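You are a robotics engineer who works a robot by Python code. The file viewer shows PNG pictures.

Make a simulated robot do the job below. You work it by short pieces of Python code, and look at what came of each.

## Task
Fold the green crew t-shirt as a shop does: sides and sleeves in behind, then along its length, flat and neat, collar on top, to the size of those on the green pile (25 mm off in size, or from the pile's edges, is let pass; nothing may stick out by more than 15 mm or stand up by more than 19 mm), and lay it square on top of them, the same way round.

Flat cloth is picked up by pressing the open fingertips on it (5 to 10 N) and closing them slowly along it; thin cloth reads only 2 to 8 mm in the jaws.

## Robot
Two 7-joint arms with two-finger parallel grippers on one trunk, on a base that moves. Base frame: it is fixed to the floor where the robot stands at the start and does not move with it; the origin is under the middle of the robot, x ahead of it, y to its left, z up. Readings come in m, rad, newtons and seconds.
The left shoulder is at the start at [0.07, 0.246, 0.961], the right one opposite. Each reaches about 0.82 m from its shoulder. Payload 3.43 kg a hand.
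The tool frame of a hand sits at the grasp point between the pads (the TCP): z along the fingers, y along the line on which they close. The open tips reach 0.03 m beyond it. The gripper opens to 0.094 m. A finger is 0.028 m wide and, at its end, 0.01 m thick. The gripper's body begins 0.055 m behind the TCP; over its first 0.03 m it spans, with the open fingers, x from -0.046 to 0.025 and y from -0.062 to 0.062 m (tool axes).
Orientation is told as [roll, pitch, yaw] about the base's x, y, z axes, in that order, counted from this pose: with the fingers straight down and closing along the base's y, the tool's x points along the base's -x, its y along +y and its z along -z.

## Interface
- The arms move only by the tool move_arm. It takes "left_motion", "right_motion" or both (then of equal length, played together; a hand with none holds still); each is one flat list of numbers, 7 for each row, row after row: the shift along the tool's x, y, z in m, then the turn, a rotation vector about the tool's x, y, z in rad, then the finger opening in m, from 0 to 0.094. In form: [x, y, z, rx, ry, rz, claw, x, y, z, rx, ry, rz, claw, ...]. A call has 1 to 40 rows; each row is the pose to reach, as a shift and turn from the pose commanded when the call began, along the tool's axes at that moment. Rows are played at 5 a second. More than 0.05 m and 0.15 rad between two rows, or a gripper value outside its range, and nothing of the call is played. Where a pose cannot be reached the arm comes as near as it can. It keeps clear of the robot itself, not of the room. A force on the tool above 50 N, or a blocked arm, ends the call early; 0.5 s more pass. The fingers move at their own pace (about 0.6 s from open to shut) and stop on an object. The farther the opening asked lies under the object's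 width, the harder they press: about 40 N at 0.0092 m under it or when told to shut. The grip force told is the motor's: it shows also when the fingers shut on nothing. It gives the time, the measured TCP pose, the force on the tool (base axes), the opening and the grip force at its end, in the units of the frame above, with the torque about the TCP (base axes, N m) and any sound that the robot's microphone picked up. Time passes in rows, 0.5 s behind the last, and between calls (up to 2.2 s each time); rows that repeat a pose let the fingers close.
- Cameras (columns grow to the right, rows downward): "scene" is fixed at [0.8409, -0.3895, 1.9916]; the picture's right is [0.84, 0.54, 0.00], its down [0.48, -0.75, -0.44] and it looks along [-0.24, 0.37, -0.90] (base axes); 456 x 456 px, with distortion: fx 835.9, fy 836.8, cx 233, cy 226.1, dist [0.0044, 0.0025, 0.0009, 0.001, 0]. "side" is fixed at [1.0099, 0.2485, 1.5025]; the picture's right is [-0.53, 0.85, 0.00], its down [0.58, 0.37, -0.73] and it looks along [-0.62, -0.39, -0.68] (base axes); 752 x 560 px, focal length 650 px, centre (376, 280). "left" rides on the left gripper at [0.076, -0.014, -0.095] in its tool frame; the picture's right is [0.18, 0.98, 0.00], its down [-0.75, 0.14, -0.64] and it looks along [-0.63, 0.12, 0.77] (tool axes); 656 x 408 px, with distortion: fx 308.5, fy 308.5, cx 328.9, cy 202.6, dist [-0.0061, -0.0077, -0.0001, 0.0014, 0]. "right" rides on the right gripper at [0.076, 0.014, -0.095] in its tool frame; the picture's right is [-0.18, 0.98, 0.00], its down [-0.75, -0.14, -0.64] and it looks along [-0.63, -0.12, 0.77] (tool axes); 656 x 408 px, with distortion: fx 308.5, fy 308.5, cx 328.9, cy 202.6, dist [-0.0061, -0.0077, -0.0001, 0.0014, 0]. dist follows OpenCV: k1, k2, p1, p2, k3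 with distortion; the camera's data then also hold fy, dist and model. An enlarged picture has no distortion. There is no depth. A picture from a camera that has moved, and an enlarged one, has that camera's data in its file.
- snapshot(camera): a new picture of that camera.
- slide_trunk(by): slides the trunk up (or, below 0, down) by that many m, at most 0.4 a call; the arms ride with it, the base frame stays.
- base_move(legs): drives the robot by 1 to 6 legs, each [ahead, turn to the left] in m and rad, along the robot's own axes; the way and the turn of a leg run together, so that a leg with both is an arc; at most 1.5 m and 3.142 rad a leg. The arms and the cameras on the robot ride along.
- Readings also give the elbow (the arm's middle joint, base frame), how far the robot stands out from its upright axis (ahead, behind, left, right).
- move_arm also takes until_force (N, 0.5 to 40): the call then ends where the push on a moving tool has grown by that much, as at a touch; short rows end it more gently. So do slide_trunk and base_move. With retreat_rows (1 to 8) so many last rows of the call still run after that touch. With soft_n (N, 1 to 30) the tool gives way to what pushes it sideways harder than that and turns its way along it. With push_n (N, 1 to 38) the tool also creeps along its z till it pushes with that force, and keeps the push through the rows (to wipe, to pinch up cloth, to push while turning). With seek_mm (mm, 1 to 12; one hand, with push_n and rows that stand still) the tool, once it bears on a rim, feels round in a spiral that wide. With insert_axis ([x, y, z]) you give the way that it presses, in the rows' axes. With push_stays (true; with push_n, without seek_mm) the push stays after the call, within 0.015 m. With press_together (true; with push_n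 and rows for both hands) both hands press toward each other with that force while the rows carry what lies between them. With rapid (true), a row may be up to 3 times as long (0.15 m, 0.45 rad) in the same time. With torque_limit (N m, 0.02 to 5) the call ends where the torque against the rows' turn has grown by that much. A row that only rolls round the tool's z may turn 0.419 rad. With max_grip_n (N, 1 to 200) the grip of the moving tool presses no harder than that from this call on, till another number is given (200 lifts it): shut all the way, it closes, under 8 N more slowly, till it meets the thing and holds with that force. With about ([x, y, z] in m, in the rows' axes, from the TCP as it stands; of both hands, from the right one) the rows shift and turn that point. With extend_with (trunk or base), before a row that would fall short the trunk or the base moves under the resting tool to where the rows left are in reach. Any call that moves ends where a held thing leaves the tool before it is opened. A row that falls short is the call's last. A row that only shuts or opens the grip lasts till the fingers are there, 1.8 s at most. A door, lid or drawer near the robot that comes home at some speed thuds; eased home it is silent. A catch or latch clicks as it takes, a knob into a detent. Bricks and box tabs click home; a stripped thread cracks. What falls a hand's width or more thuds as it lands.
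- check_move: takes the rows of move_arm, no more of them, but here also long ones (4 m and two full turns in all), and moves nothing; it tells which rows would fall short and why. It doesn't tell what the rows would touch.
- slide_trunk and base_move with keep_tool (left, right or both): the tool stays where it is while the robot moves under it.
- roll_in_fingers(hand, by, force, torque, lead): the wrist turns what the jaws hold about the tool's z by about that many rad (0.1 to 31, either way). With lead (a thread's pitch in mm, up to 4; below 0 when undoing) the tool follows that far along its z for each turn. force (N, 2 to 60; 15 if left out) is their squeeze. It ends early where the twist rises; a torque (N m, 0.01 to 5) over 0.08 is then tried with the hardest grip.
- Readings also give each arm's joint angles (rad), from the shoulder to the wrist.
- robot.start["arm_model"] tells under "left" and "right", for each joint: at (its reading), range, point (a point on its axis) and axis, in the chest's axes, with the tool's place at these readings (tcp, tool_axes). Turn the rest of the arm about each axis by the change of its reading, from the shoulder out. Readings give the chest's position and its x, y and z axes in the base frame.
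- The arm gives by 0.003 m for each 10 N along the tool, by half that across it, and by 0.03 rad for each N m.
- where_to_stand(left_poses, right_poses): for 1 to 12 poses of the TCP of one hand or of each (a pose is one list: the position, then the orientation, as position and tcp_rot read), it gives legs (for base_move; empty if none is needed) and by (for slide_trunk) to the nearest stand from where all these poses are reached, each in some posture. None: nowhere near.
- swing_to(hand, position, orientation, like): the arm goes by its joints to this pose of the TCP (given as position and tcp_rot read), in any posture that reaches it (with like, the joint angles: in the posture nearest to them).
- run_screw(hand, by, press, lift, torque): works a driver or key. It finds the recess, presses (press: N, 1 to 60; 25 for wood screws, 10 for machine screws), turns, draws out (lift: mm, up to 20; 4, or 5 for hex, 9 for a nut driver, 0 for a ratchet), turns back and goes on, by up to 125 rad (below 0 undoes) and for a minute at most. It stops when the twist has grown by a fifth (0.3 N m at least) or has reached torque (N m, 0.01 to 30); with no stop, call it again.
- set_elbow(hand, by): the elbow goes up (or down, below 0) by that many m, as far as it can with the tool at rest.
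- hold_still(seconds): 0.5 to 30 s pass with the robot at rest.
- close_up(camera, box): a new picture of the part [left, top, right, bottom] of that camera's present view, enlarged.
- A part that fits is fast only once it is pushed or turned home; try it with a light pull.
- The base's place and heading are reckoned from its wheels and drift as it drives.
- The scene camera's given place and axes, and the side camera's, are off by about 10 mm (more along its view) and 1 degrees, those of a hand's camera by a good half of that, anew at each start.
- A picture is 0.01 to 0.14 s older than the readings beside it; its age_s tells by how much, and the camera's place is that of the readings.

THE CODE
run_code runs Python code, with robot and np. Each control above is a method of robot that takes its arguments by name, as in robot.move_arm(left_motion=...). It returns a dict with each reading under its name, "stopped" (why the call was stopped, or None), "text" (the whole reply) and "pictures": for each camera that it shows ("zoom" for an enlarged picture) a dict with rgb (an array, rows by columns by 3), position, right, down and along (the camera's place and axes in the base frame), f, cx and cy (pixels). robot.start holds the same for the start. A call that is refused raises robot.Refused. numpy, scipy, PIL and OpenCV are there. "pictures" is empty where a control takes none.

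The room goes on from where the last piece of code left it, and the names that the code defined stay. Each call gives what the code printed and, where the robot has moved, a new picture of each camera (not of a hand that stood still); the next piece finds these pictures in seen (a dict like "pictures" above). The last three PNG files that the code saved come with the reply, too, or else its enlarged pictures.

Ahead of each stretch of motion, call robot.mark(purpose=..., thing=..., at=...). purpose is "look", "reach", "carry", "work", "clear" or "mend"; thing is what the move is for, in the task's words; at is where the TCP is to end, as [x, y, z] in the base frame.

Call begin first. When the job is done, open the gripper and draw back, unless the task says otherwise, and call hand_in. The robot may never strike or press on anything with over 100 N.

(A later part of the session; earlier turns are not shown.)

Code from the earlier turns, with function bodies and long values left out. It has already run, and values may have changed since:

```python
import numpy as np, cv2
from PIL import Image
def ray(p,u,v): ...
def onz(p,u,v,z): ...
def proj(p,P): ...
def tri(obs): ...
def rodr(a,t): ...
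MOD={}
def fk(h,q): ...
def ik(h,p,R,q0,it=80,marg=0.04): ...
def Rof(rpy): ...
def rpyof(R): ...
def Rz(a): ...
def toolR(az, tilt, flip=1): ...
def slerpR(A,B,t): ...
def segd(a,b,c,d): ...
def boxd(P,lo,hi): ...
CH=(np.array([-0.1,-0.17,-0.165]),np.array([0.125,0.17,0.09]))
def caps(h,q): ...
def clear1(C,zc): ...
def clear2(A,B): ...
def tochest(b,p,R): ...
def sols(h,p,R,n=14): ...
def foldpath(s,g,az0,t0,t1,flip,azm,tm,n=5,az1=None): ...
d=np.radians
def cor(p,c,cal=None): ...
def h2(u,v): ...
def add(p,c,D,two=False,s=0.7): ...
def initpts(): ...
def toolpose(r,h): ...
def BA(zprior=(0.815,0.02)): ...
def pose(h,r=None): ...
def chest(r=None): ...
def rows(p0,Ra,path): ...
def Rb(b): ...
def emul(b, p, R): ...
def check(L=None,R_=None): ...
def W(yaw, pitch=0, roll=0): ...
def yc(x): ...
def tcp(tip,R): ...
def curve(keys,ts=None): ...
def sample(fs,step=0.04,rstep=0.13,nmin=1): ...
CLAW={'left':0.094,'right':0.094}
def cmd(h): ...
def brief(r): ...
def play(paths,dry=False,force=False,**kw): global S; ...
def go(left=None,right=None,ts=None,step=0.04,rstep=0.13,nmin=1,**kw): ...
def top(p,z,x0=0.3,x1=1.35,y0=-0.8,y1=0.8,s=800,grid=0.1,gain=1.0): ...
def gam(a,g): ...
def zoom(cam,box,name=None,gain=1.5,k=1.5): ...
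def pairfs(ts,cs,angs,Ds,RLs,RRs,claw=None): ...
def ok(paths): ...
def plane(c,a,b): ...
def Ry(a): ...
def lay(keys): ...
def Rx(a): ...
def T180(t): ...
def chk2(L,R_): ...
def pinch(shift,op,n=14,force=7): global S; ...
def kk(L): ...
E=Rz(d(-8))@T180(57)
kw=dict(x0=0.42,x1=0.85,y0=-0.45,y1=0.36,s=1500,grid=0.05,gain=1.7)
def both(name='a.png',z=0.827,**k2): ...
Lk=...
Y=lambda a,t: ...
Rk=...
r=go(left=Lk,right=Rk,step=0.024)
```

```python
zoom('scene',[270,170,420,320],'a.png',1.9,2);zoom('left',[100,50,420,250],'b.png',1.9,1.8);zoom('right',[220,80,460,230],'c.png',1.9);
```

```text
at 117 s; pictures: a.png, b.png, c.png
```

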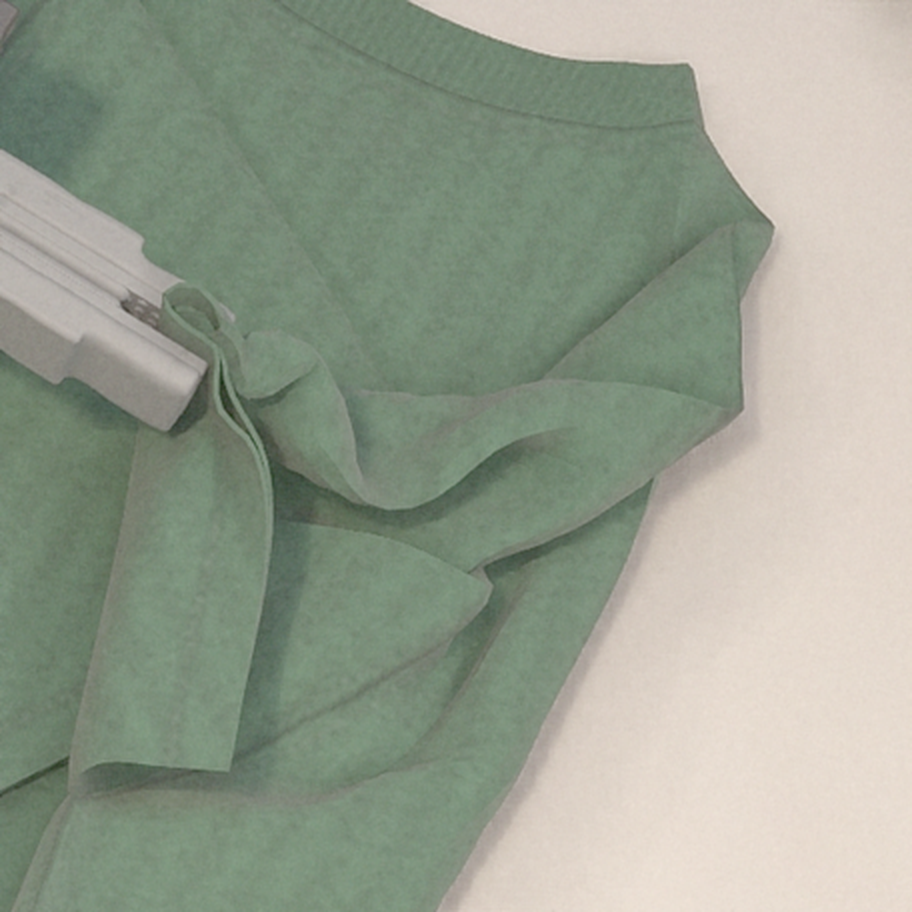

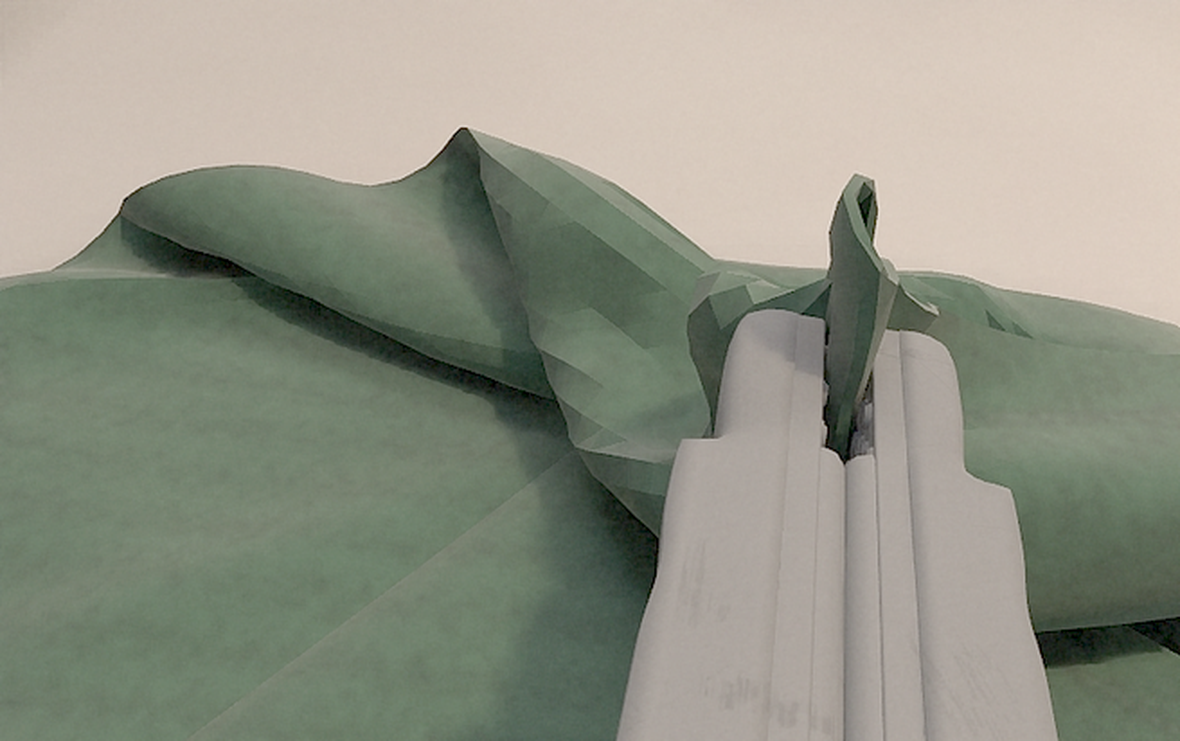

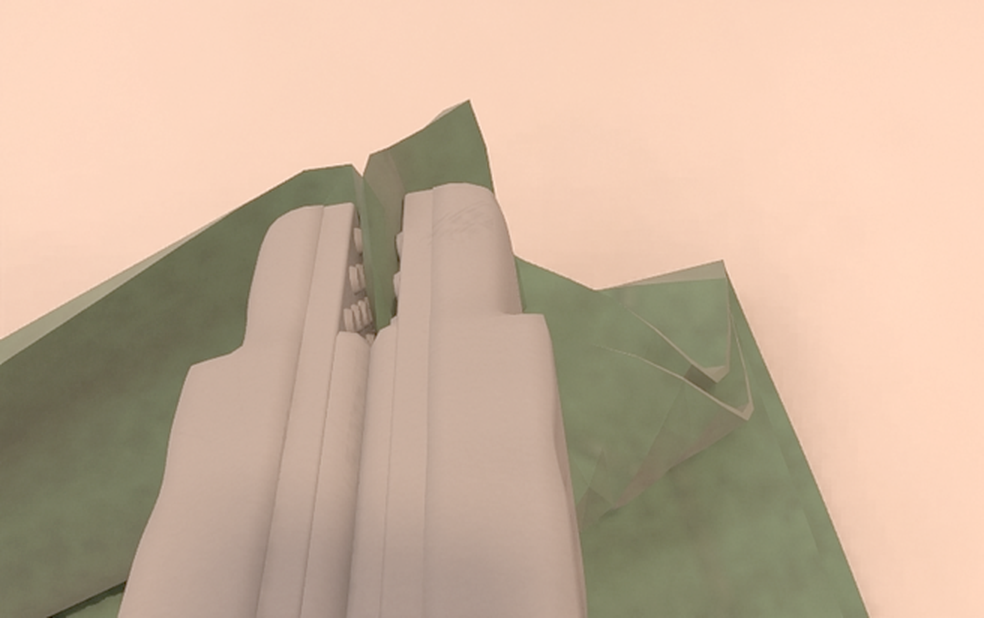

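```python
robot.mark(purpose="mend",thing="sleeve of the green t-shirt",at=[0.606,0.122,0.88])
Lk=kk([((0.70,0.122,0.945),T180(66)),((0.79,0.115,0.965),T180(48)),((0.86,0.110,0.945),T180(39)),((0.895,0.110,0.905),T180(38)),((0.85,0.116,0.936),T180(38)),((0.785,0.120,0.952),T180(42)),((0.715,0.122,0.94),T180(54)),((0.660,0.122,0.902),T180(68)),((0.634,0.122,0.872),T180(76))])
Rk=kk([((0.745,-0.337,0.885),Y(-9,48)),((0.772,-0.337,0.892),Y(-7,38)),((0.800,-0.337,0.880),Y(-6,30)),((0.815,-0.337,0.862),Y(-6,28)),((0.80,-0.337,0.872),Y(-6,30)),((0.782,-0.337,0.877),Y(-7,34)),((0.764,-0.337,0.877),Y(-8,42)),((0.751,-0.337,0.872),Y(-9,50)),((0.744,-0.337,0.865),Y(-10,56))])
r=go(left=Lk,right=Rk,step=0.024)
if r: both()
```

```text
28 rows
t 123.6 stopped None
left [0.6048, 0.1215, 0.8787] [   0.5   75.9 -179.6] F [0.6, -0.5, -2.7] open 0.0041 32.4 elb [0.295, 0.399, 1.067] q [0.616, 0.986, 1.646, 2.039, -1.103, 1.358, 1.492]
right [0.719, -0.3322, 0.8818] [ -0.2  56.1 169.9] F [1.8, -1.1, -1.3] open 0.0041 6.3 elb [0.375, -0.523, 1.16] q [1.351, 0.869, 1.18, 1.74, -2.716, -1.11, -1.012]
base [0.1104, -0.0726, -0.017] chest [0.1105, -0.0702, 1.2164] []
at 124 s; pictures: scene, right, left, side, a.png
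```

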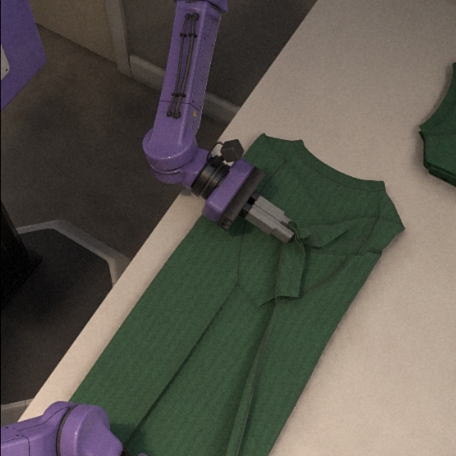

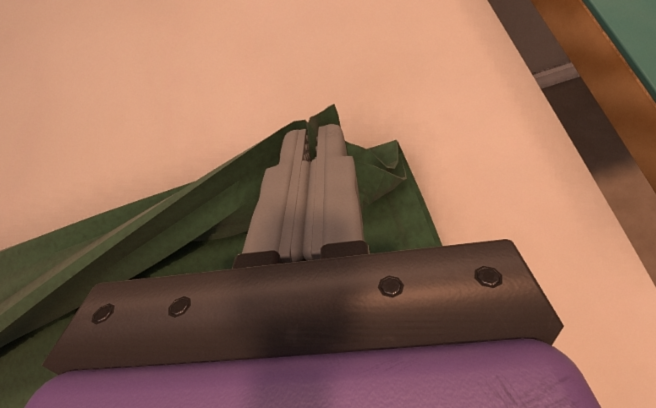

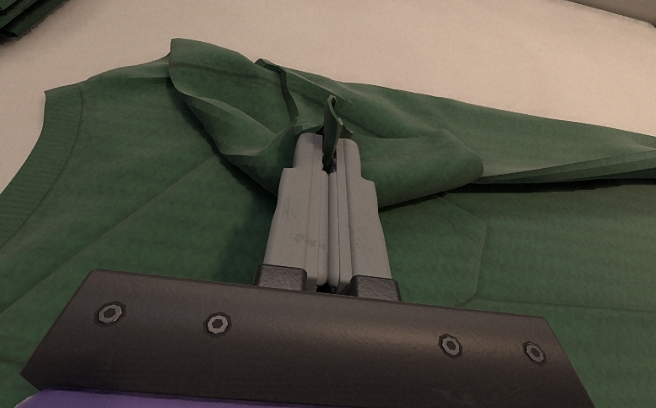

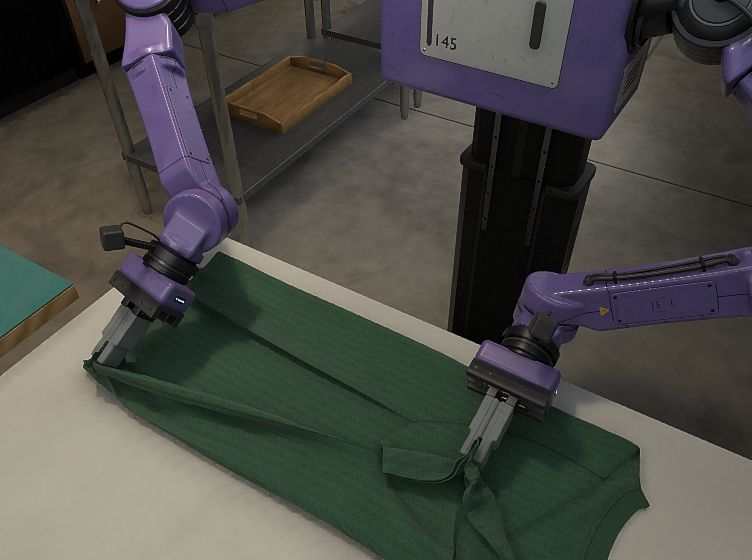

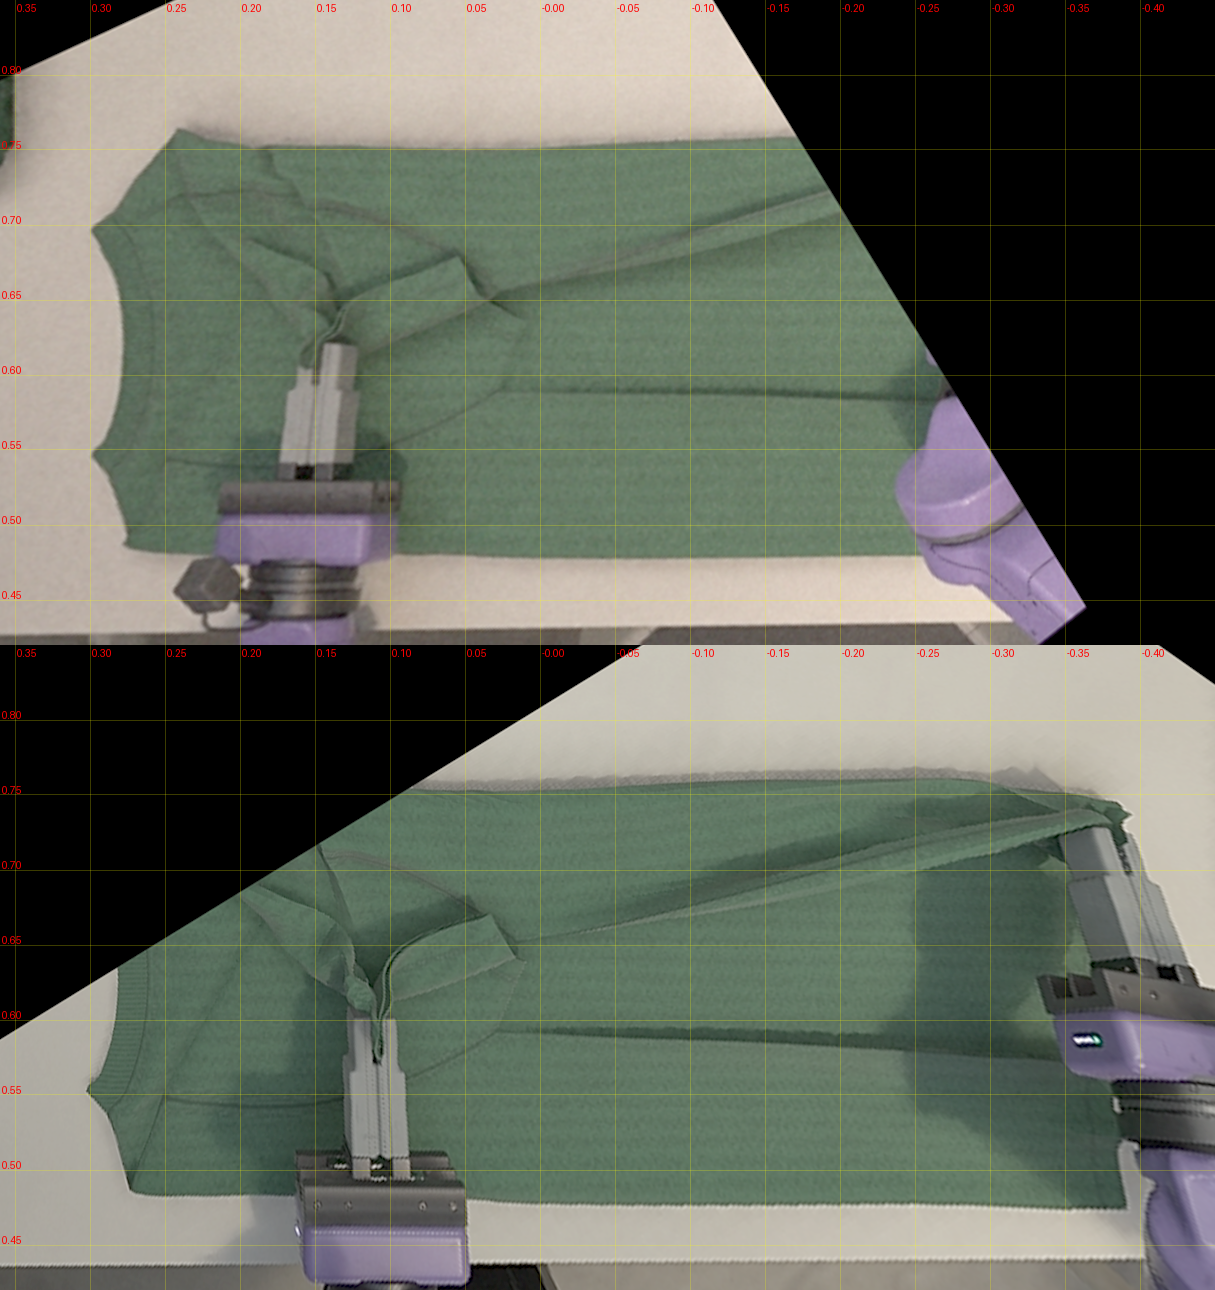

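```python
robot.mark(purpose="clear",thing="green crew t-shirt",at=[0.55,0.15,0.94])
Lp=[((0.631,0.127,0.872),76,0),((0.627,0.132,0.872),76,0.008),((0.621,0.134,0.873),76,0.018),((0.610,0.135,0.875),75,0.028),((0.593,0.136,0.880),73,0.034),((0.574,0.138,0.888),69,0.04),((0.562,0.142,0.900),63,0.04),((0.562,0.148,0.912),56,0.04)]
Rp=[((0.742,-0.338,0.865),56,0),((0.738,-0.340,0.865),56,0.008),((0.732,-0.342,0.866),56,0.018),((0.721,-0.343,0.869),55,0.028),((0.706,-0.343,0.876),53,0.034),((0.692,-0.343,0.887),49,0.04),((0.682,-0.343,0.900),44,0.04),((0.678,-0.343,0.912),39,0.04)]
r=play({'left':[(tcp(p,T180(t)),T180(t),c) for p,t,c in Lp],'right':[(tcp(p,Y(-10,t)),Y(-10,t),c) for p,t,c in Rp]})
if r: both()
```

```text
8 rows
t 125.9 stopped None
left [0.5372, 0.148, 0.9288] [1.00e-01 5.62e+01 1.80e+02] F [-0.5, -0.4, -2.0] open 0.0403 0.0 elb [0.26, 0.445, 1.139] q [0.733, 1.297, 1.662, 2.457, -0.565, 1.382, 1.229]
right [0.6592, -0.3395, 0.9351] [  0.2  39.2 170.2] F [0.6, -1.5, -1.6] open 0.0403 0.1 elb [0.339, -0.559, 1.203] q [1.555, 1.061, 1.19, 2.005, -2.152, -1.211, -1.34]
base [0.1104, -0.0726, -0.017] chest [0.1104, -0.0702, 1.2161] []
at 126 s; pictures: scene, right, left, side, a.png
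```

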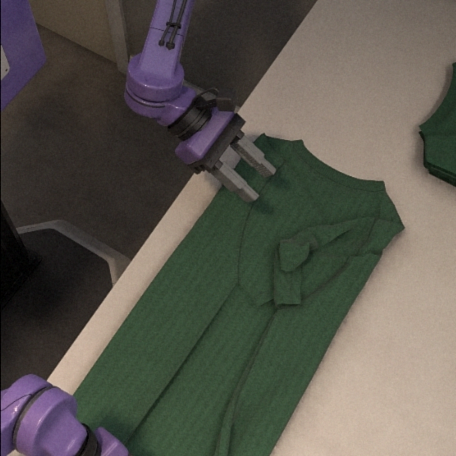

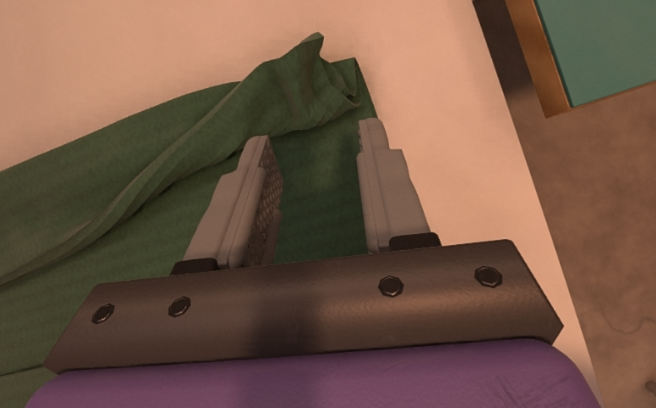

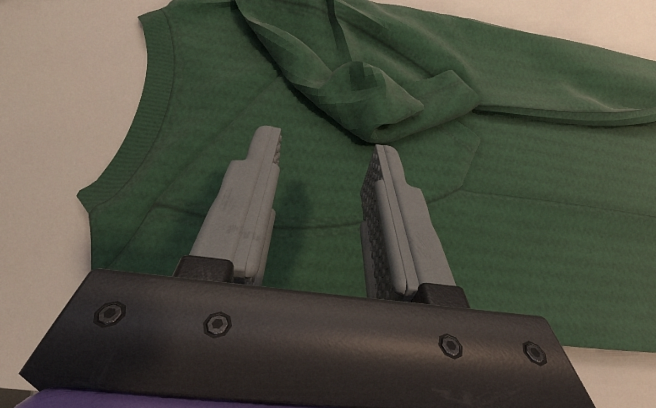

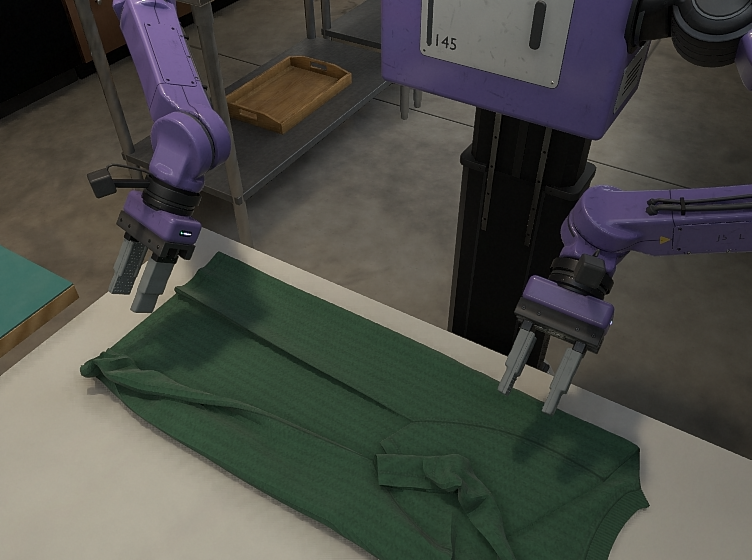

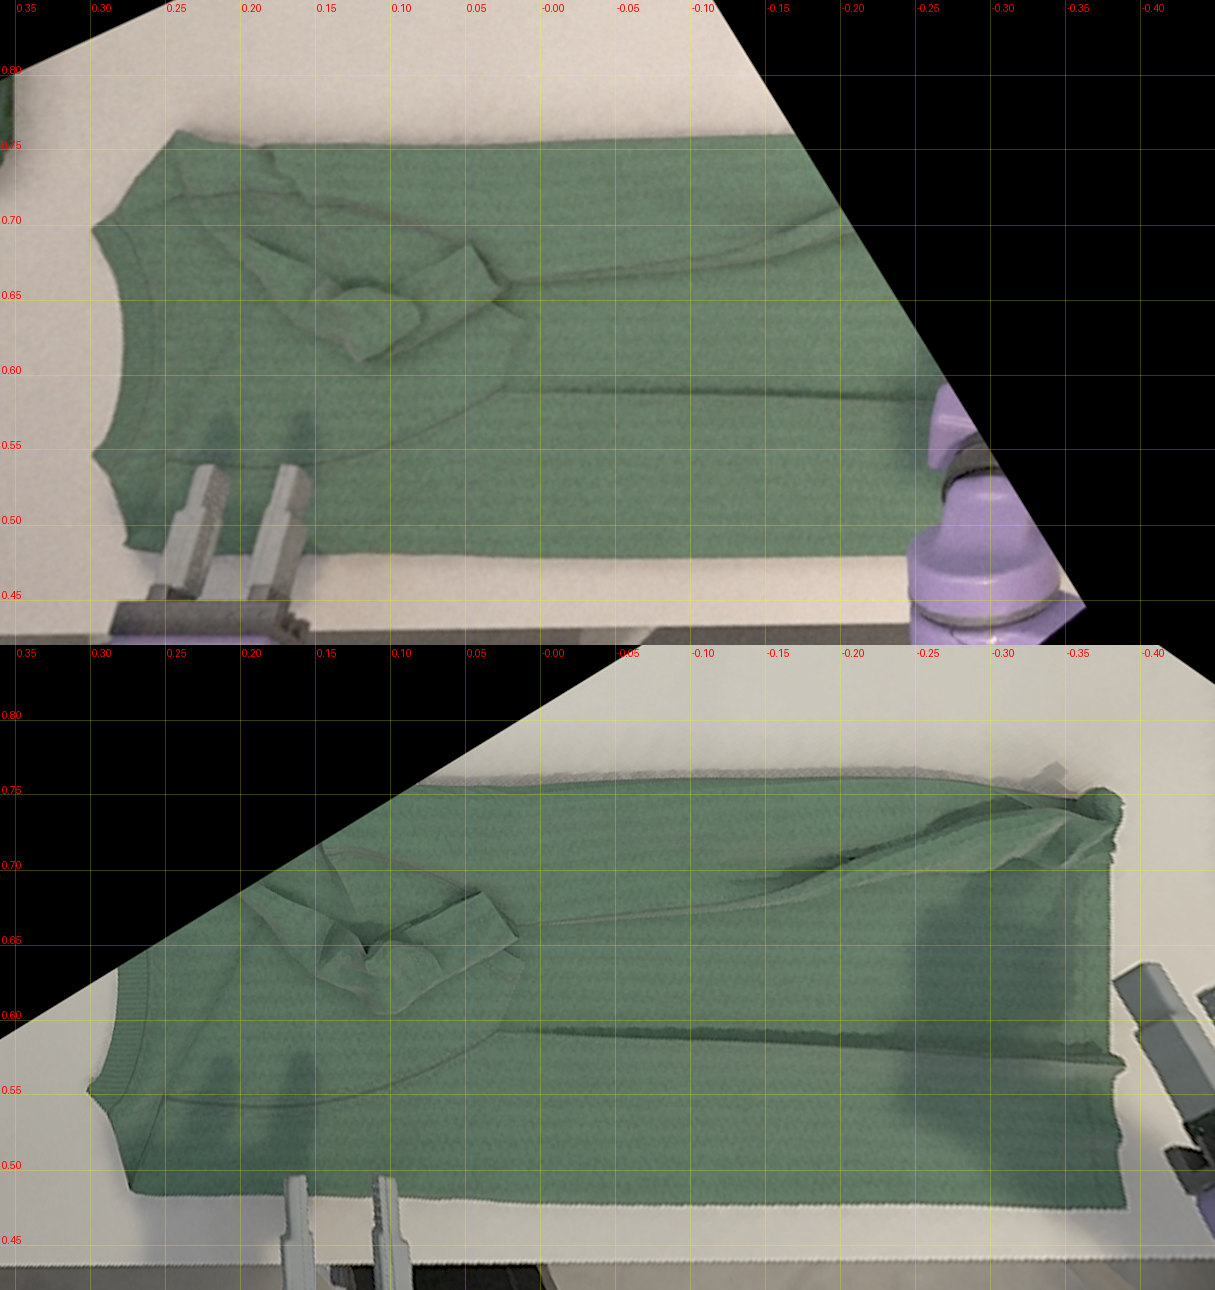

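```python
P8=dict(seen)
Za=zoom('side',[360,425,540,560],'a.png',1.9);Zb=zoom('left',[230,0,510,175],'b.png',1.9,1.8);Zc=zoom('scene',[255,195,385,325],'c.png',1.9,2);
```

```text
at 126 s; pictures: a.png, b.png, c.png
```

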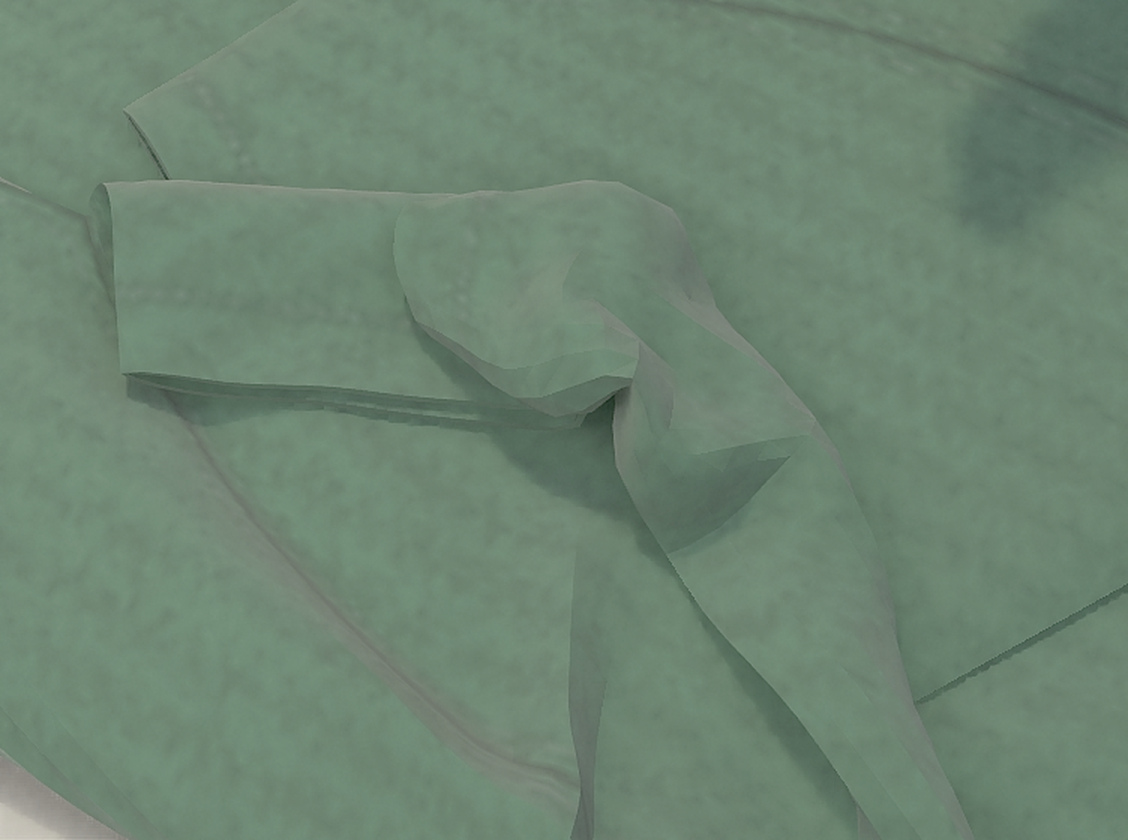

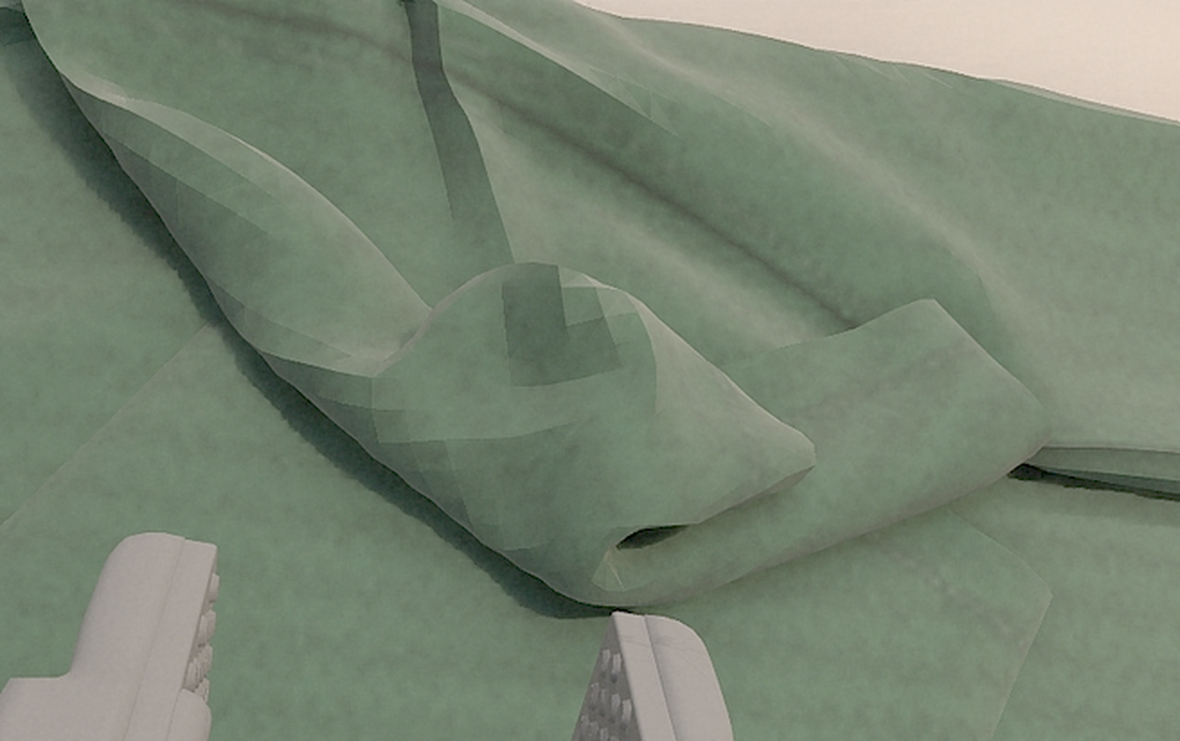

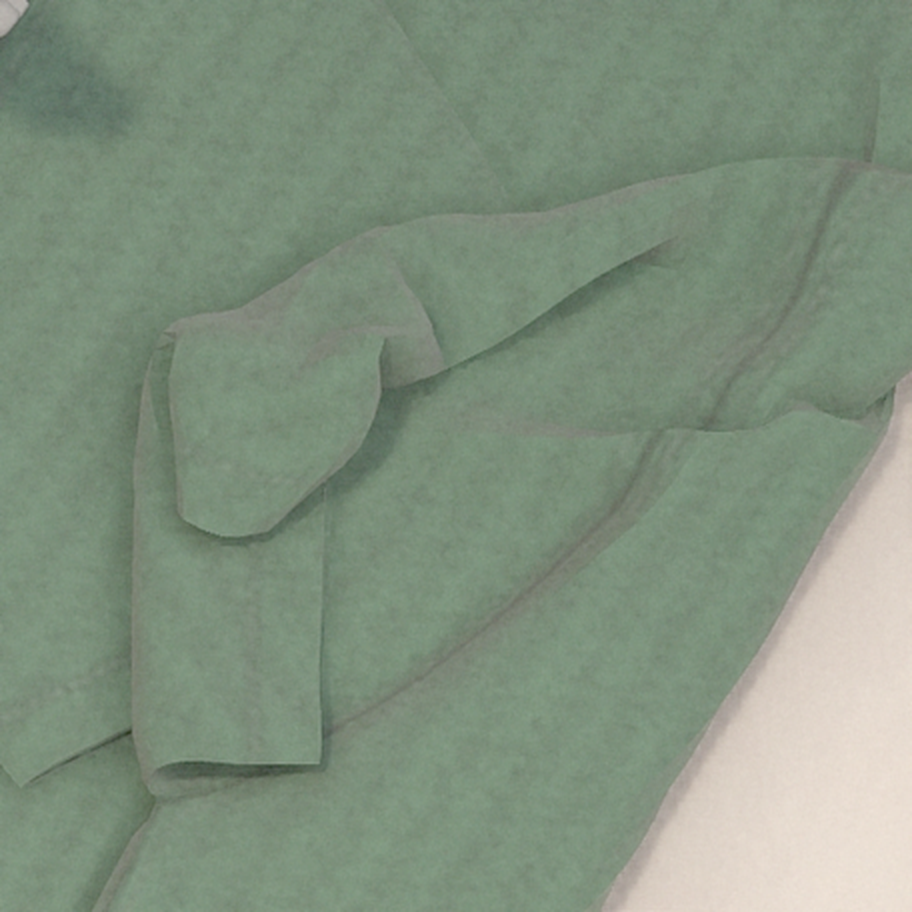

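```python
Zd=zoom('side',[65,320,245,455],'a.png',1.9);Ze=zoom('right',[170,15,410,165],'b.png',1.9,1.8);
```

```text
at 126 s; pictures: a.png, b.png
```

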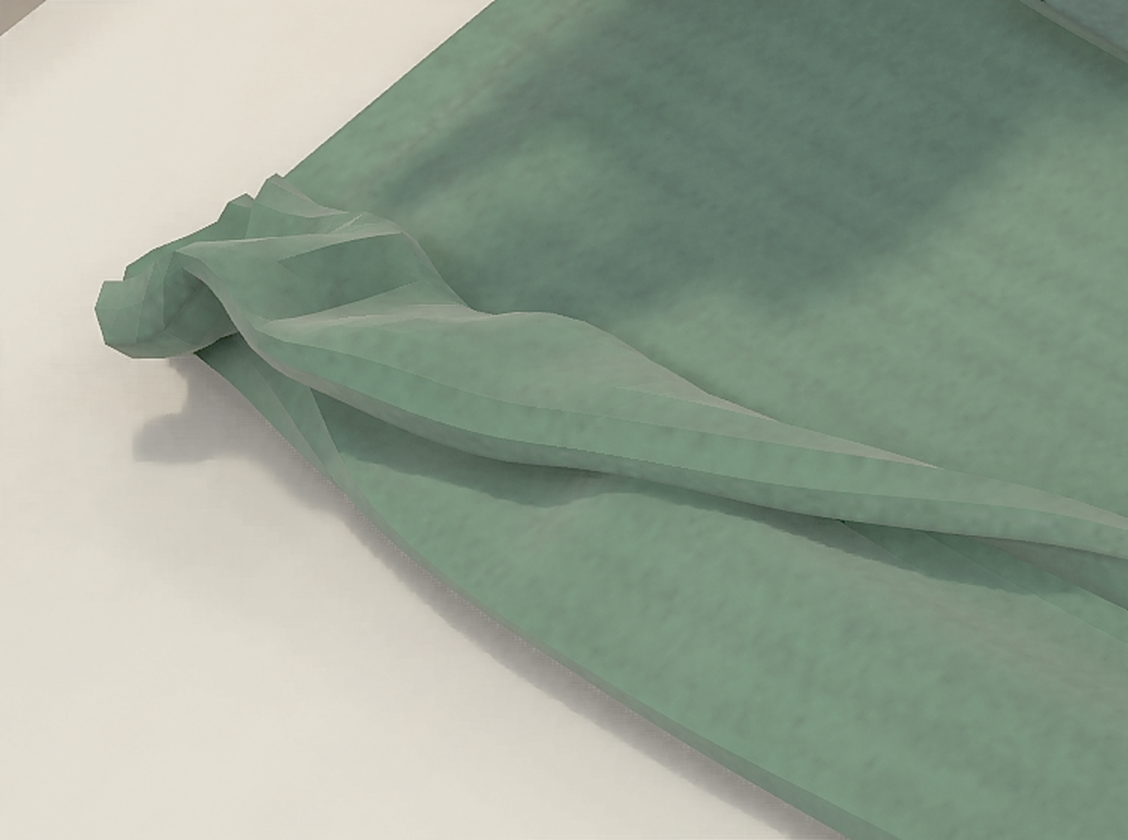

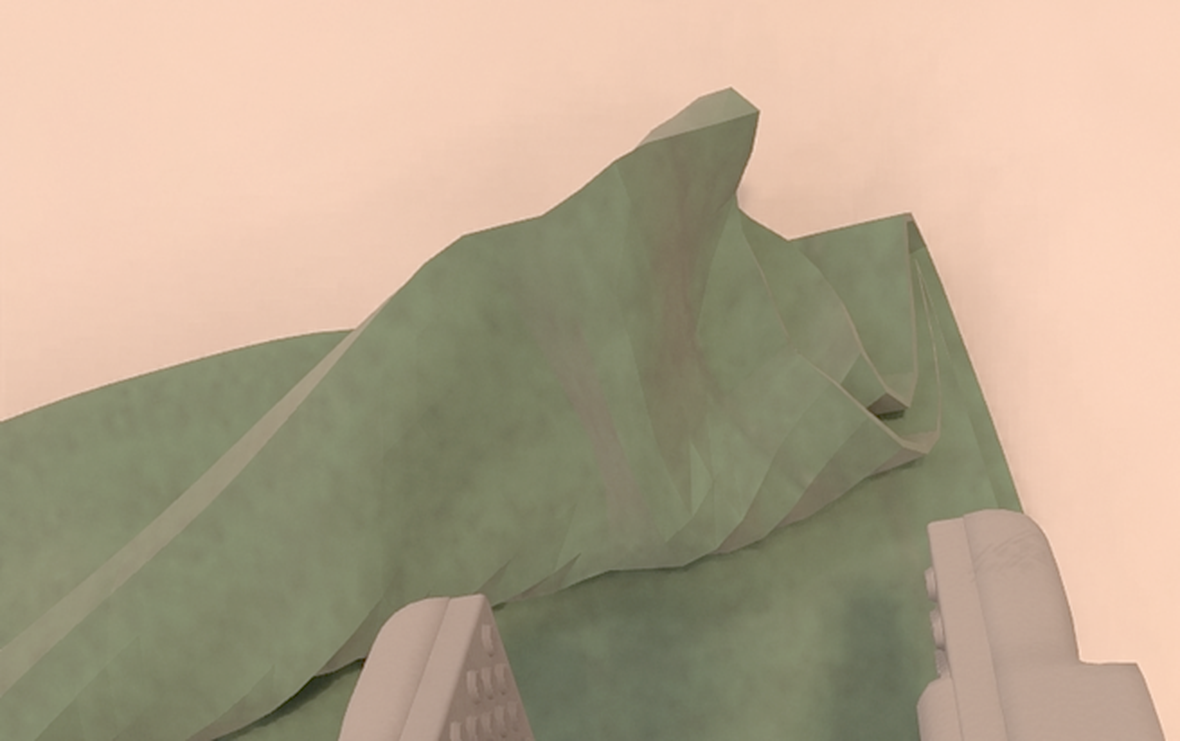

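```python
def hk(u,v,k):return ((u+.5)/k-.5,(v+.5)/k-.5)
a_,b_,c_,d_,e_=cor(Za,'side'),cor(Zb,'left'),cor(Zc,'scene'),cor(Zd,'side'),cor(Ze,'right')
def t3(n,A=None,B=None,C=None):
    o=[]
    if A:o.append((a_,*hk(*A,1.5)))
    if B:o.append((b_,*hk(*B,1.8)))
    if C:o.append((c_,*hk(*C,2)))
    P,e=tri(o);print(n,P.round(4),e)
    if A and C and B: P,e=tri([o[0],o[2]]);print('   fixed',P.round(4),e)
t3('sleeve1 corner',(124,110),(1052,595),(22,786))
t3('wing corner',(122,374),(932,299),(321,764))
t3('armpit',(85,218),(1040,447),(157,797))
t3('tip fold',(415,320),(814,462),(235,537))
t3('top hump',(638,345),(545,263),(383,340))
t3('wing2 notch',(670,553),(432,307),(442,370))
t3('seam/ripple',(580,790),(445,92),(660,432))
print('hem corner',tri([(d_,*hk(100,300,1.5)),(e_,*hk(735,92,1.8))]))
print('hem inner fold',tri([(d_,*hk(275,175,1.5)),(e_,*hk(928,450,1.8))]))
print('hem edge bump',tri([(d_,*hk(258,328,1.5)),(e_,*hk(463,236,1.8))]))
```

```text
sleeve1 corner [0.64   0.0097 0.8306] [0.0019, 0.0026, 0.0036]
   fixed [0.6366 0.0094 0.8237] [0.0007, 0.0007]
wing corner [0.6932 0.0422 0.8446] [0.002, 0.0024, 0.0036]
   fixed [0.6902 0.0421 0.8372] [0.0006, 0.0006]
armpit [0.6672 0.0184 0.8402] [0.0027, 0.0021, 0.0033]
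   fixed [0.6644 0.0187 0.833 ] [0.0013, 0.0013]
tip fold [0.6526 0.0749 0.8442] [0.0087, 0.0078, 0.0033]
   fixed [0.6486 0.0801 0.8298] [0.0019, 0.0019]
top hump [0.6591 0.1236 0.8734] [0.0011, 0.0037, 0.004]
   fixed [0.6563 0.1226 0.868 ] [0.0012, 0.0012]
wing2 notch [0.6712 0.1388 0.8416] [0.0018, 0.0045, 0.0057]
   fixed [0.6664 0.1388 0.8307] [0.0007, 0.0007]
seam/ripple [0.7179 0.1446 0.8476] [0.0024, 0.0017, 0.0028]
   fixed [0.7156 0.1459 0.8404] [0.001, 0.001]
hem corner (array([ 0.76318929, -0.36062211,  0.8593909 ]), [0.0054, 0.0054])
hem inner fold (array([ 0.71424727, -0.3721948 ,  0.84133702]), [0.0052, 0.0052])
hem edge bump (array([ 0.75459734, -0.32091021,  0.86590503]), [0.0053, 0.0053])
at 126 s; pictures: none, as the robot has not moved
```

```python
robot.mark(purpose="mend",thing="sleeve end and hem corner of the green t-shirt",at=[0.52,0.10,0.865])
def kc(L): return [(tcp(p,R),R,c) for p,R,c in L]
Lk=kc([((0.66,0.115,0.915),T180(25),0.05),((0.722,0.096,0.885),T180(6),0.053),((0.728,0.094,0.852),T180(3),0.053)])
Rk=kc([((0.755,-0.336,0.91),Y(-5,25),0.045),((0.803,-0.333,0.885),Y(-1,15),0.047),((0.807,-0.333,0.850),Y(0,14),0.047)])
fsA={'left':curve([(*cmd('left'),CLAW['left'])]+Lk,[0,0.45,0.8,1]),'right':curve([(*cmd('right'),CLAW['right'])]+Rk,[0,0.45,0.8,1])}
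A=sample(fsA,0.03)
Ls=kc([((0.715,0.094,0.844),T180(2),0.053),((0.69,0.094,0.838),T180(2),0.053),((0.65,0.095,0.836),T180(2),0.053),((0.60,0.097,0.835),T180(2),0.053),((0.55,0.10,0.835),T180(2),0.053),((0.525,0.102,0.838),T180(2),0.053)])
Rs=kc([((0.792,-0.333,0.844),Y(0,13),0.047),((0.765,-0.333,0.843),Y(0,10),0.047),((0.73,-0.335,0.841),Y(0,6),0.047),((0.69,-0.340,0.836),Y(0,3),0.047),((0.65,-0.345,0.834),Y(0,2),0.047),((0.628,-0.347,0.836),Y(0,2),0.047)])
B=sample({'left':curve([Lk[-1]]+Ls,[0,.08,.2,.4,.64,.88,1]),'right':curve([Rk[-1]]+Rs,[0,.08,.2,.4,.64,.88,1])},0.014)
C={'left':kc([((0.516,0.103,0.85),T180(2),0.053),((0.514,0.105,0.875),T180(2),0.053),((0.514,0.107,0.89),T180(2),0.053)]),'right':kc([((0.619,-0.348,0.848),Y(0,2),0.047),((0.615,-0.348,0.873),Y(0,2),0.047),((0.615,-0.348,0.89),Y(0,2),0.047)])}
r=play({h:A[h]+B[h]+C[h] for h in A})
if r: both()
```

```text
29 rows
t 132.5 stopped None
left [0.5126, 0.1071, 0.9202] [  0.2   2.2 179.9] F [-0.3, -1.1, -0.8] open 0.0528 0.2 elb [0.345, 0.402, 1.132] q [1.049, 1.005, 1.787, 2.173, 0.602, 1.836, 0.574]
right [0.6137, -0.3485, 0.9203] [ 1.0e-01  2.2e+00 -1.8e+02] F [-0.4, -0.3, -0.2] open 0.0461 0.1 elb [0.356, -0.547, 1.215] q [1.62, 0.991, 1.215, 1.768, -1.216, -1.459, -1.946]
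base [0.1104, -0.0726, -0.017] chest [0.1103, -0.0703, 1.2159] []
at 132 s; pictures: scene, right, left, side, a.png
```

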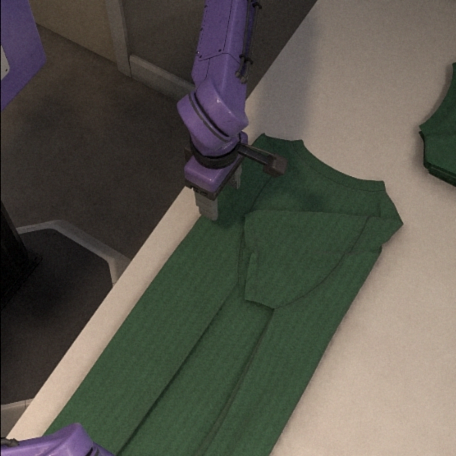

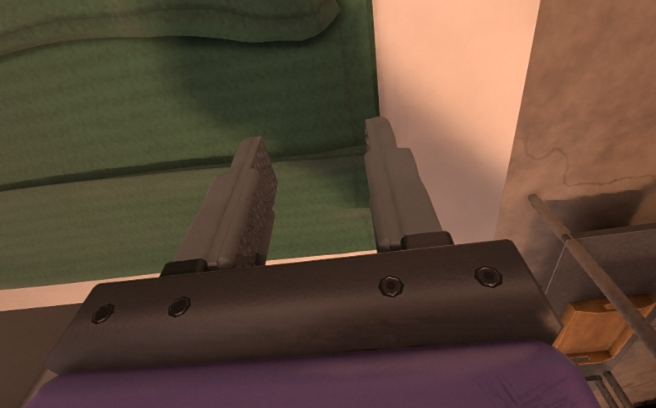

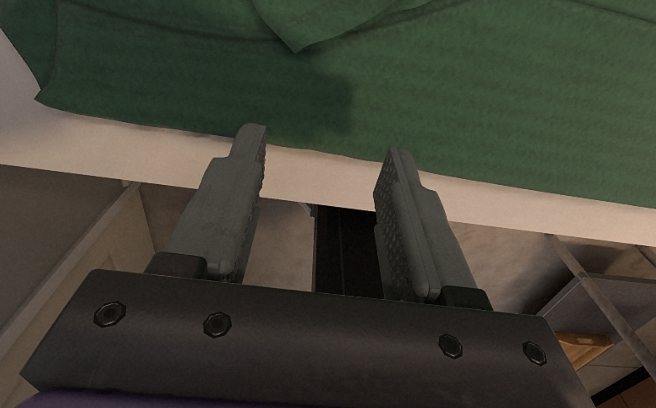

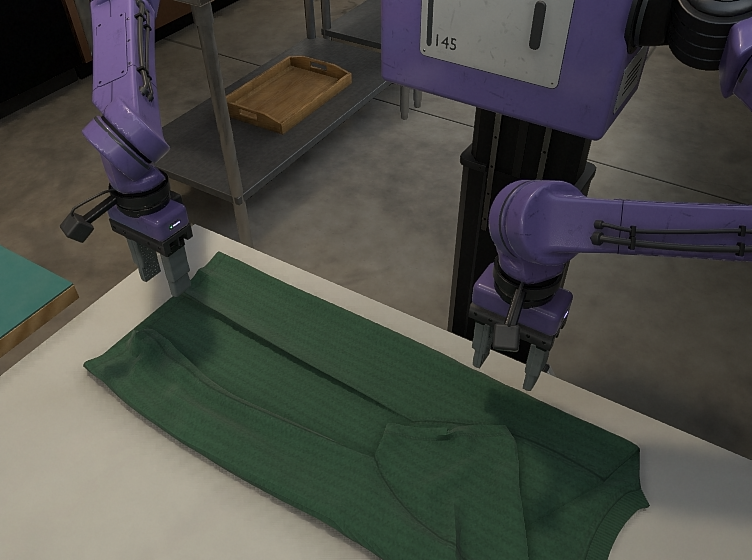

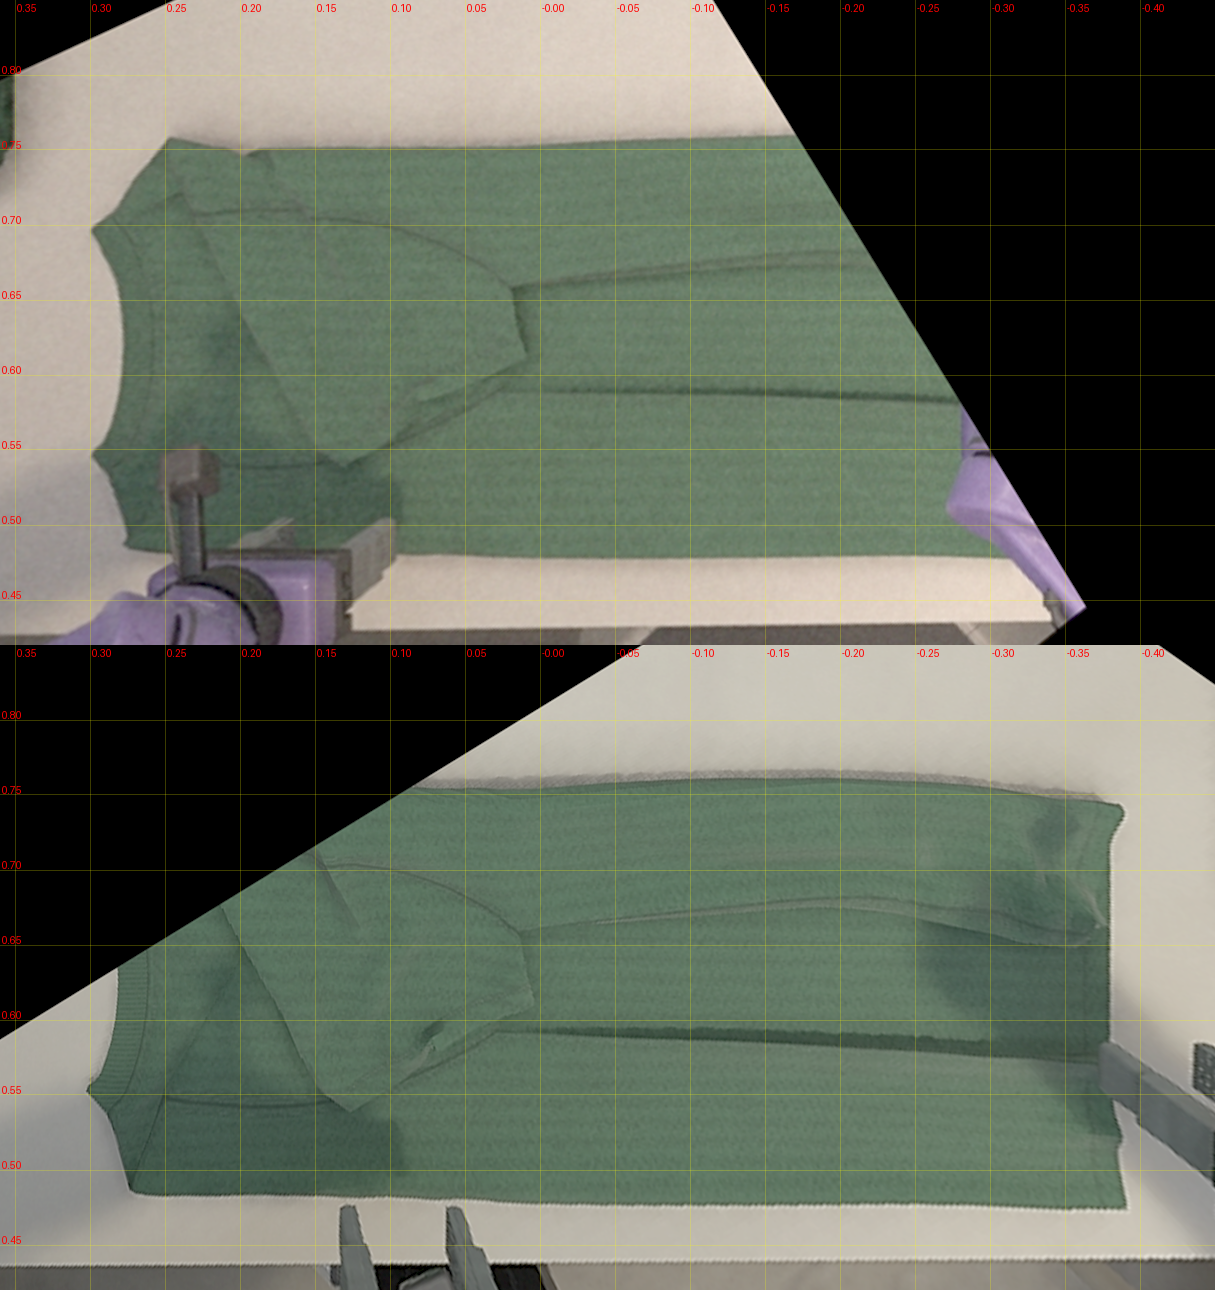

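```python
zoom('side',[70,240,430,510],'a.png',1.9)
def lean(ax,ay,yaw=np.pi): return Rx(d(ax))@Ry(-d(ay))@W(yaw)   # ax>0: fingers point to +y; ay>0: fingers point to +x
XN,XF=0.512,0.705
pathY=[(-0.352,0.822),(-0.21,0.95),(-0.062,1.08),(0.05,0.97),(0.17,0.84),(0.27,0.84)]
res=[]
for bx in np.arange(0.1,0.36,0.02):
  for by in np.arange(-0.35,0.2,0.03):
    for ph in d(np.arange(-60,61,7.5)):
      for zc in [1.13,1.21]:
        b=(bx,by,ph,zc)
        for hn,hf in [('left','right'),('right','left')]:
            m=1
            for i,(y,z) in enumerate(pathY):
                R=lean([-5,0,0,8,15,20][i],0)
                for h,x in[(hn,XN),(hf,XF)]:
                    pc,Rc=tochest(b,tcp((x,y,z),R),R);w=pc-0.19*Rc[:,2];dd=np.linalg.norm(w-MOD[h]['pt'][1])
                    m=min(m,0.615-dd,dd-0.26)
                    if h==hn: m=min(m,boxd(np.array([w,pc-0.07*Rc[:,2]]),*CH).min()-0.08,np.linalg.norm(w-MOD[hf]['pt'][1])-0.2)
                if m<-0.06:break
            if m>-0.06: res.append((round(float(m),3),np.round(b,2).tolist(),'near '+hn))
res.sort(key=lambda r:-r[0]);print(len(res));[print(r) for r in res[:12]];[print(r) for r in [r for r in res if 'left' in r[2]][:8]]
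```

```text
1247
(-0.004, [0.2, -0.08, -0.26, 1.13], 'near right')
(-0.004, [0.22, -0.11, -0.13, 1.13], 'near right')
(-0.005, [0.22, -0.05, 0.13, 1.13], 'near left')
(-0.006, [0.24, -0.02, -0.39, 1.21], 'near right')
(-0.006, [0.26, -0.05, -0.26, 1.21], 'near right')
(-0.007, [0.18, -0.05, -0.39, 1.13], 'near right')
(-0.007, [0.18, 0.01, -0.65, 1.21], 'near right')
(-0.009, [0.24, -0.08, -0.13, 1.13], 'near right')
(-0.009, [0.24, -0.05, 0.13, 1.21], 'near left')
(-0.009, [0.26, -0.08, -0.13, 1.21], 'near right')
(-0.01, [0.2, -0.08, 0.26, 1.13], 'near left')
(-0.01, [0.2, -0.02, -0.52, 1.21], 'near right')
(-0.005, [0.22, -0.05, 0.13, 1.13], 'near left')
(-0.009, [0.24, -0.05, 0.13, 1.21], 'near left')
(-0.01, [0.2, -0.08, 0.26, 1.13], 'near left')
(-0.011, [0.24, -0.05, 0.13, 1.13], 'near left')
(-0.012, [0.2, -0.05, 0.26, 1.13], 'near left')
(-0.012, [0.22, -0.02, 0.13, 1.13], 'near left')
(-0.013, [0.22, -0.08, 0.26, 1.13], 'near left')
(-0.013, [0.26, -0.02, 0.0, 1.21], 'near left')
at 132 s; pictures: a.png
```

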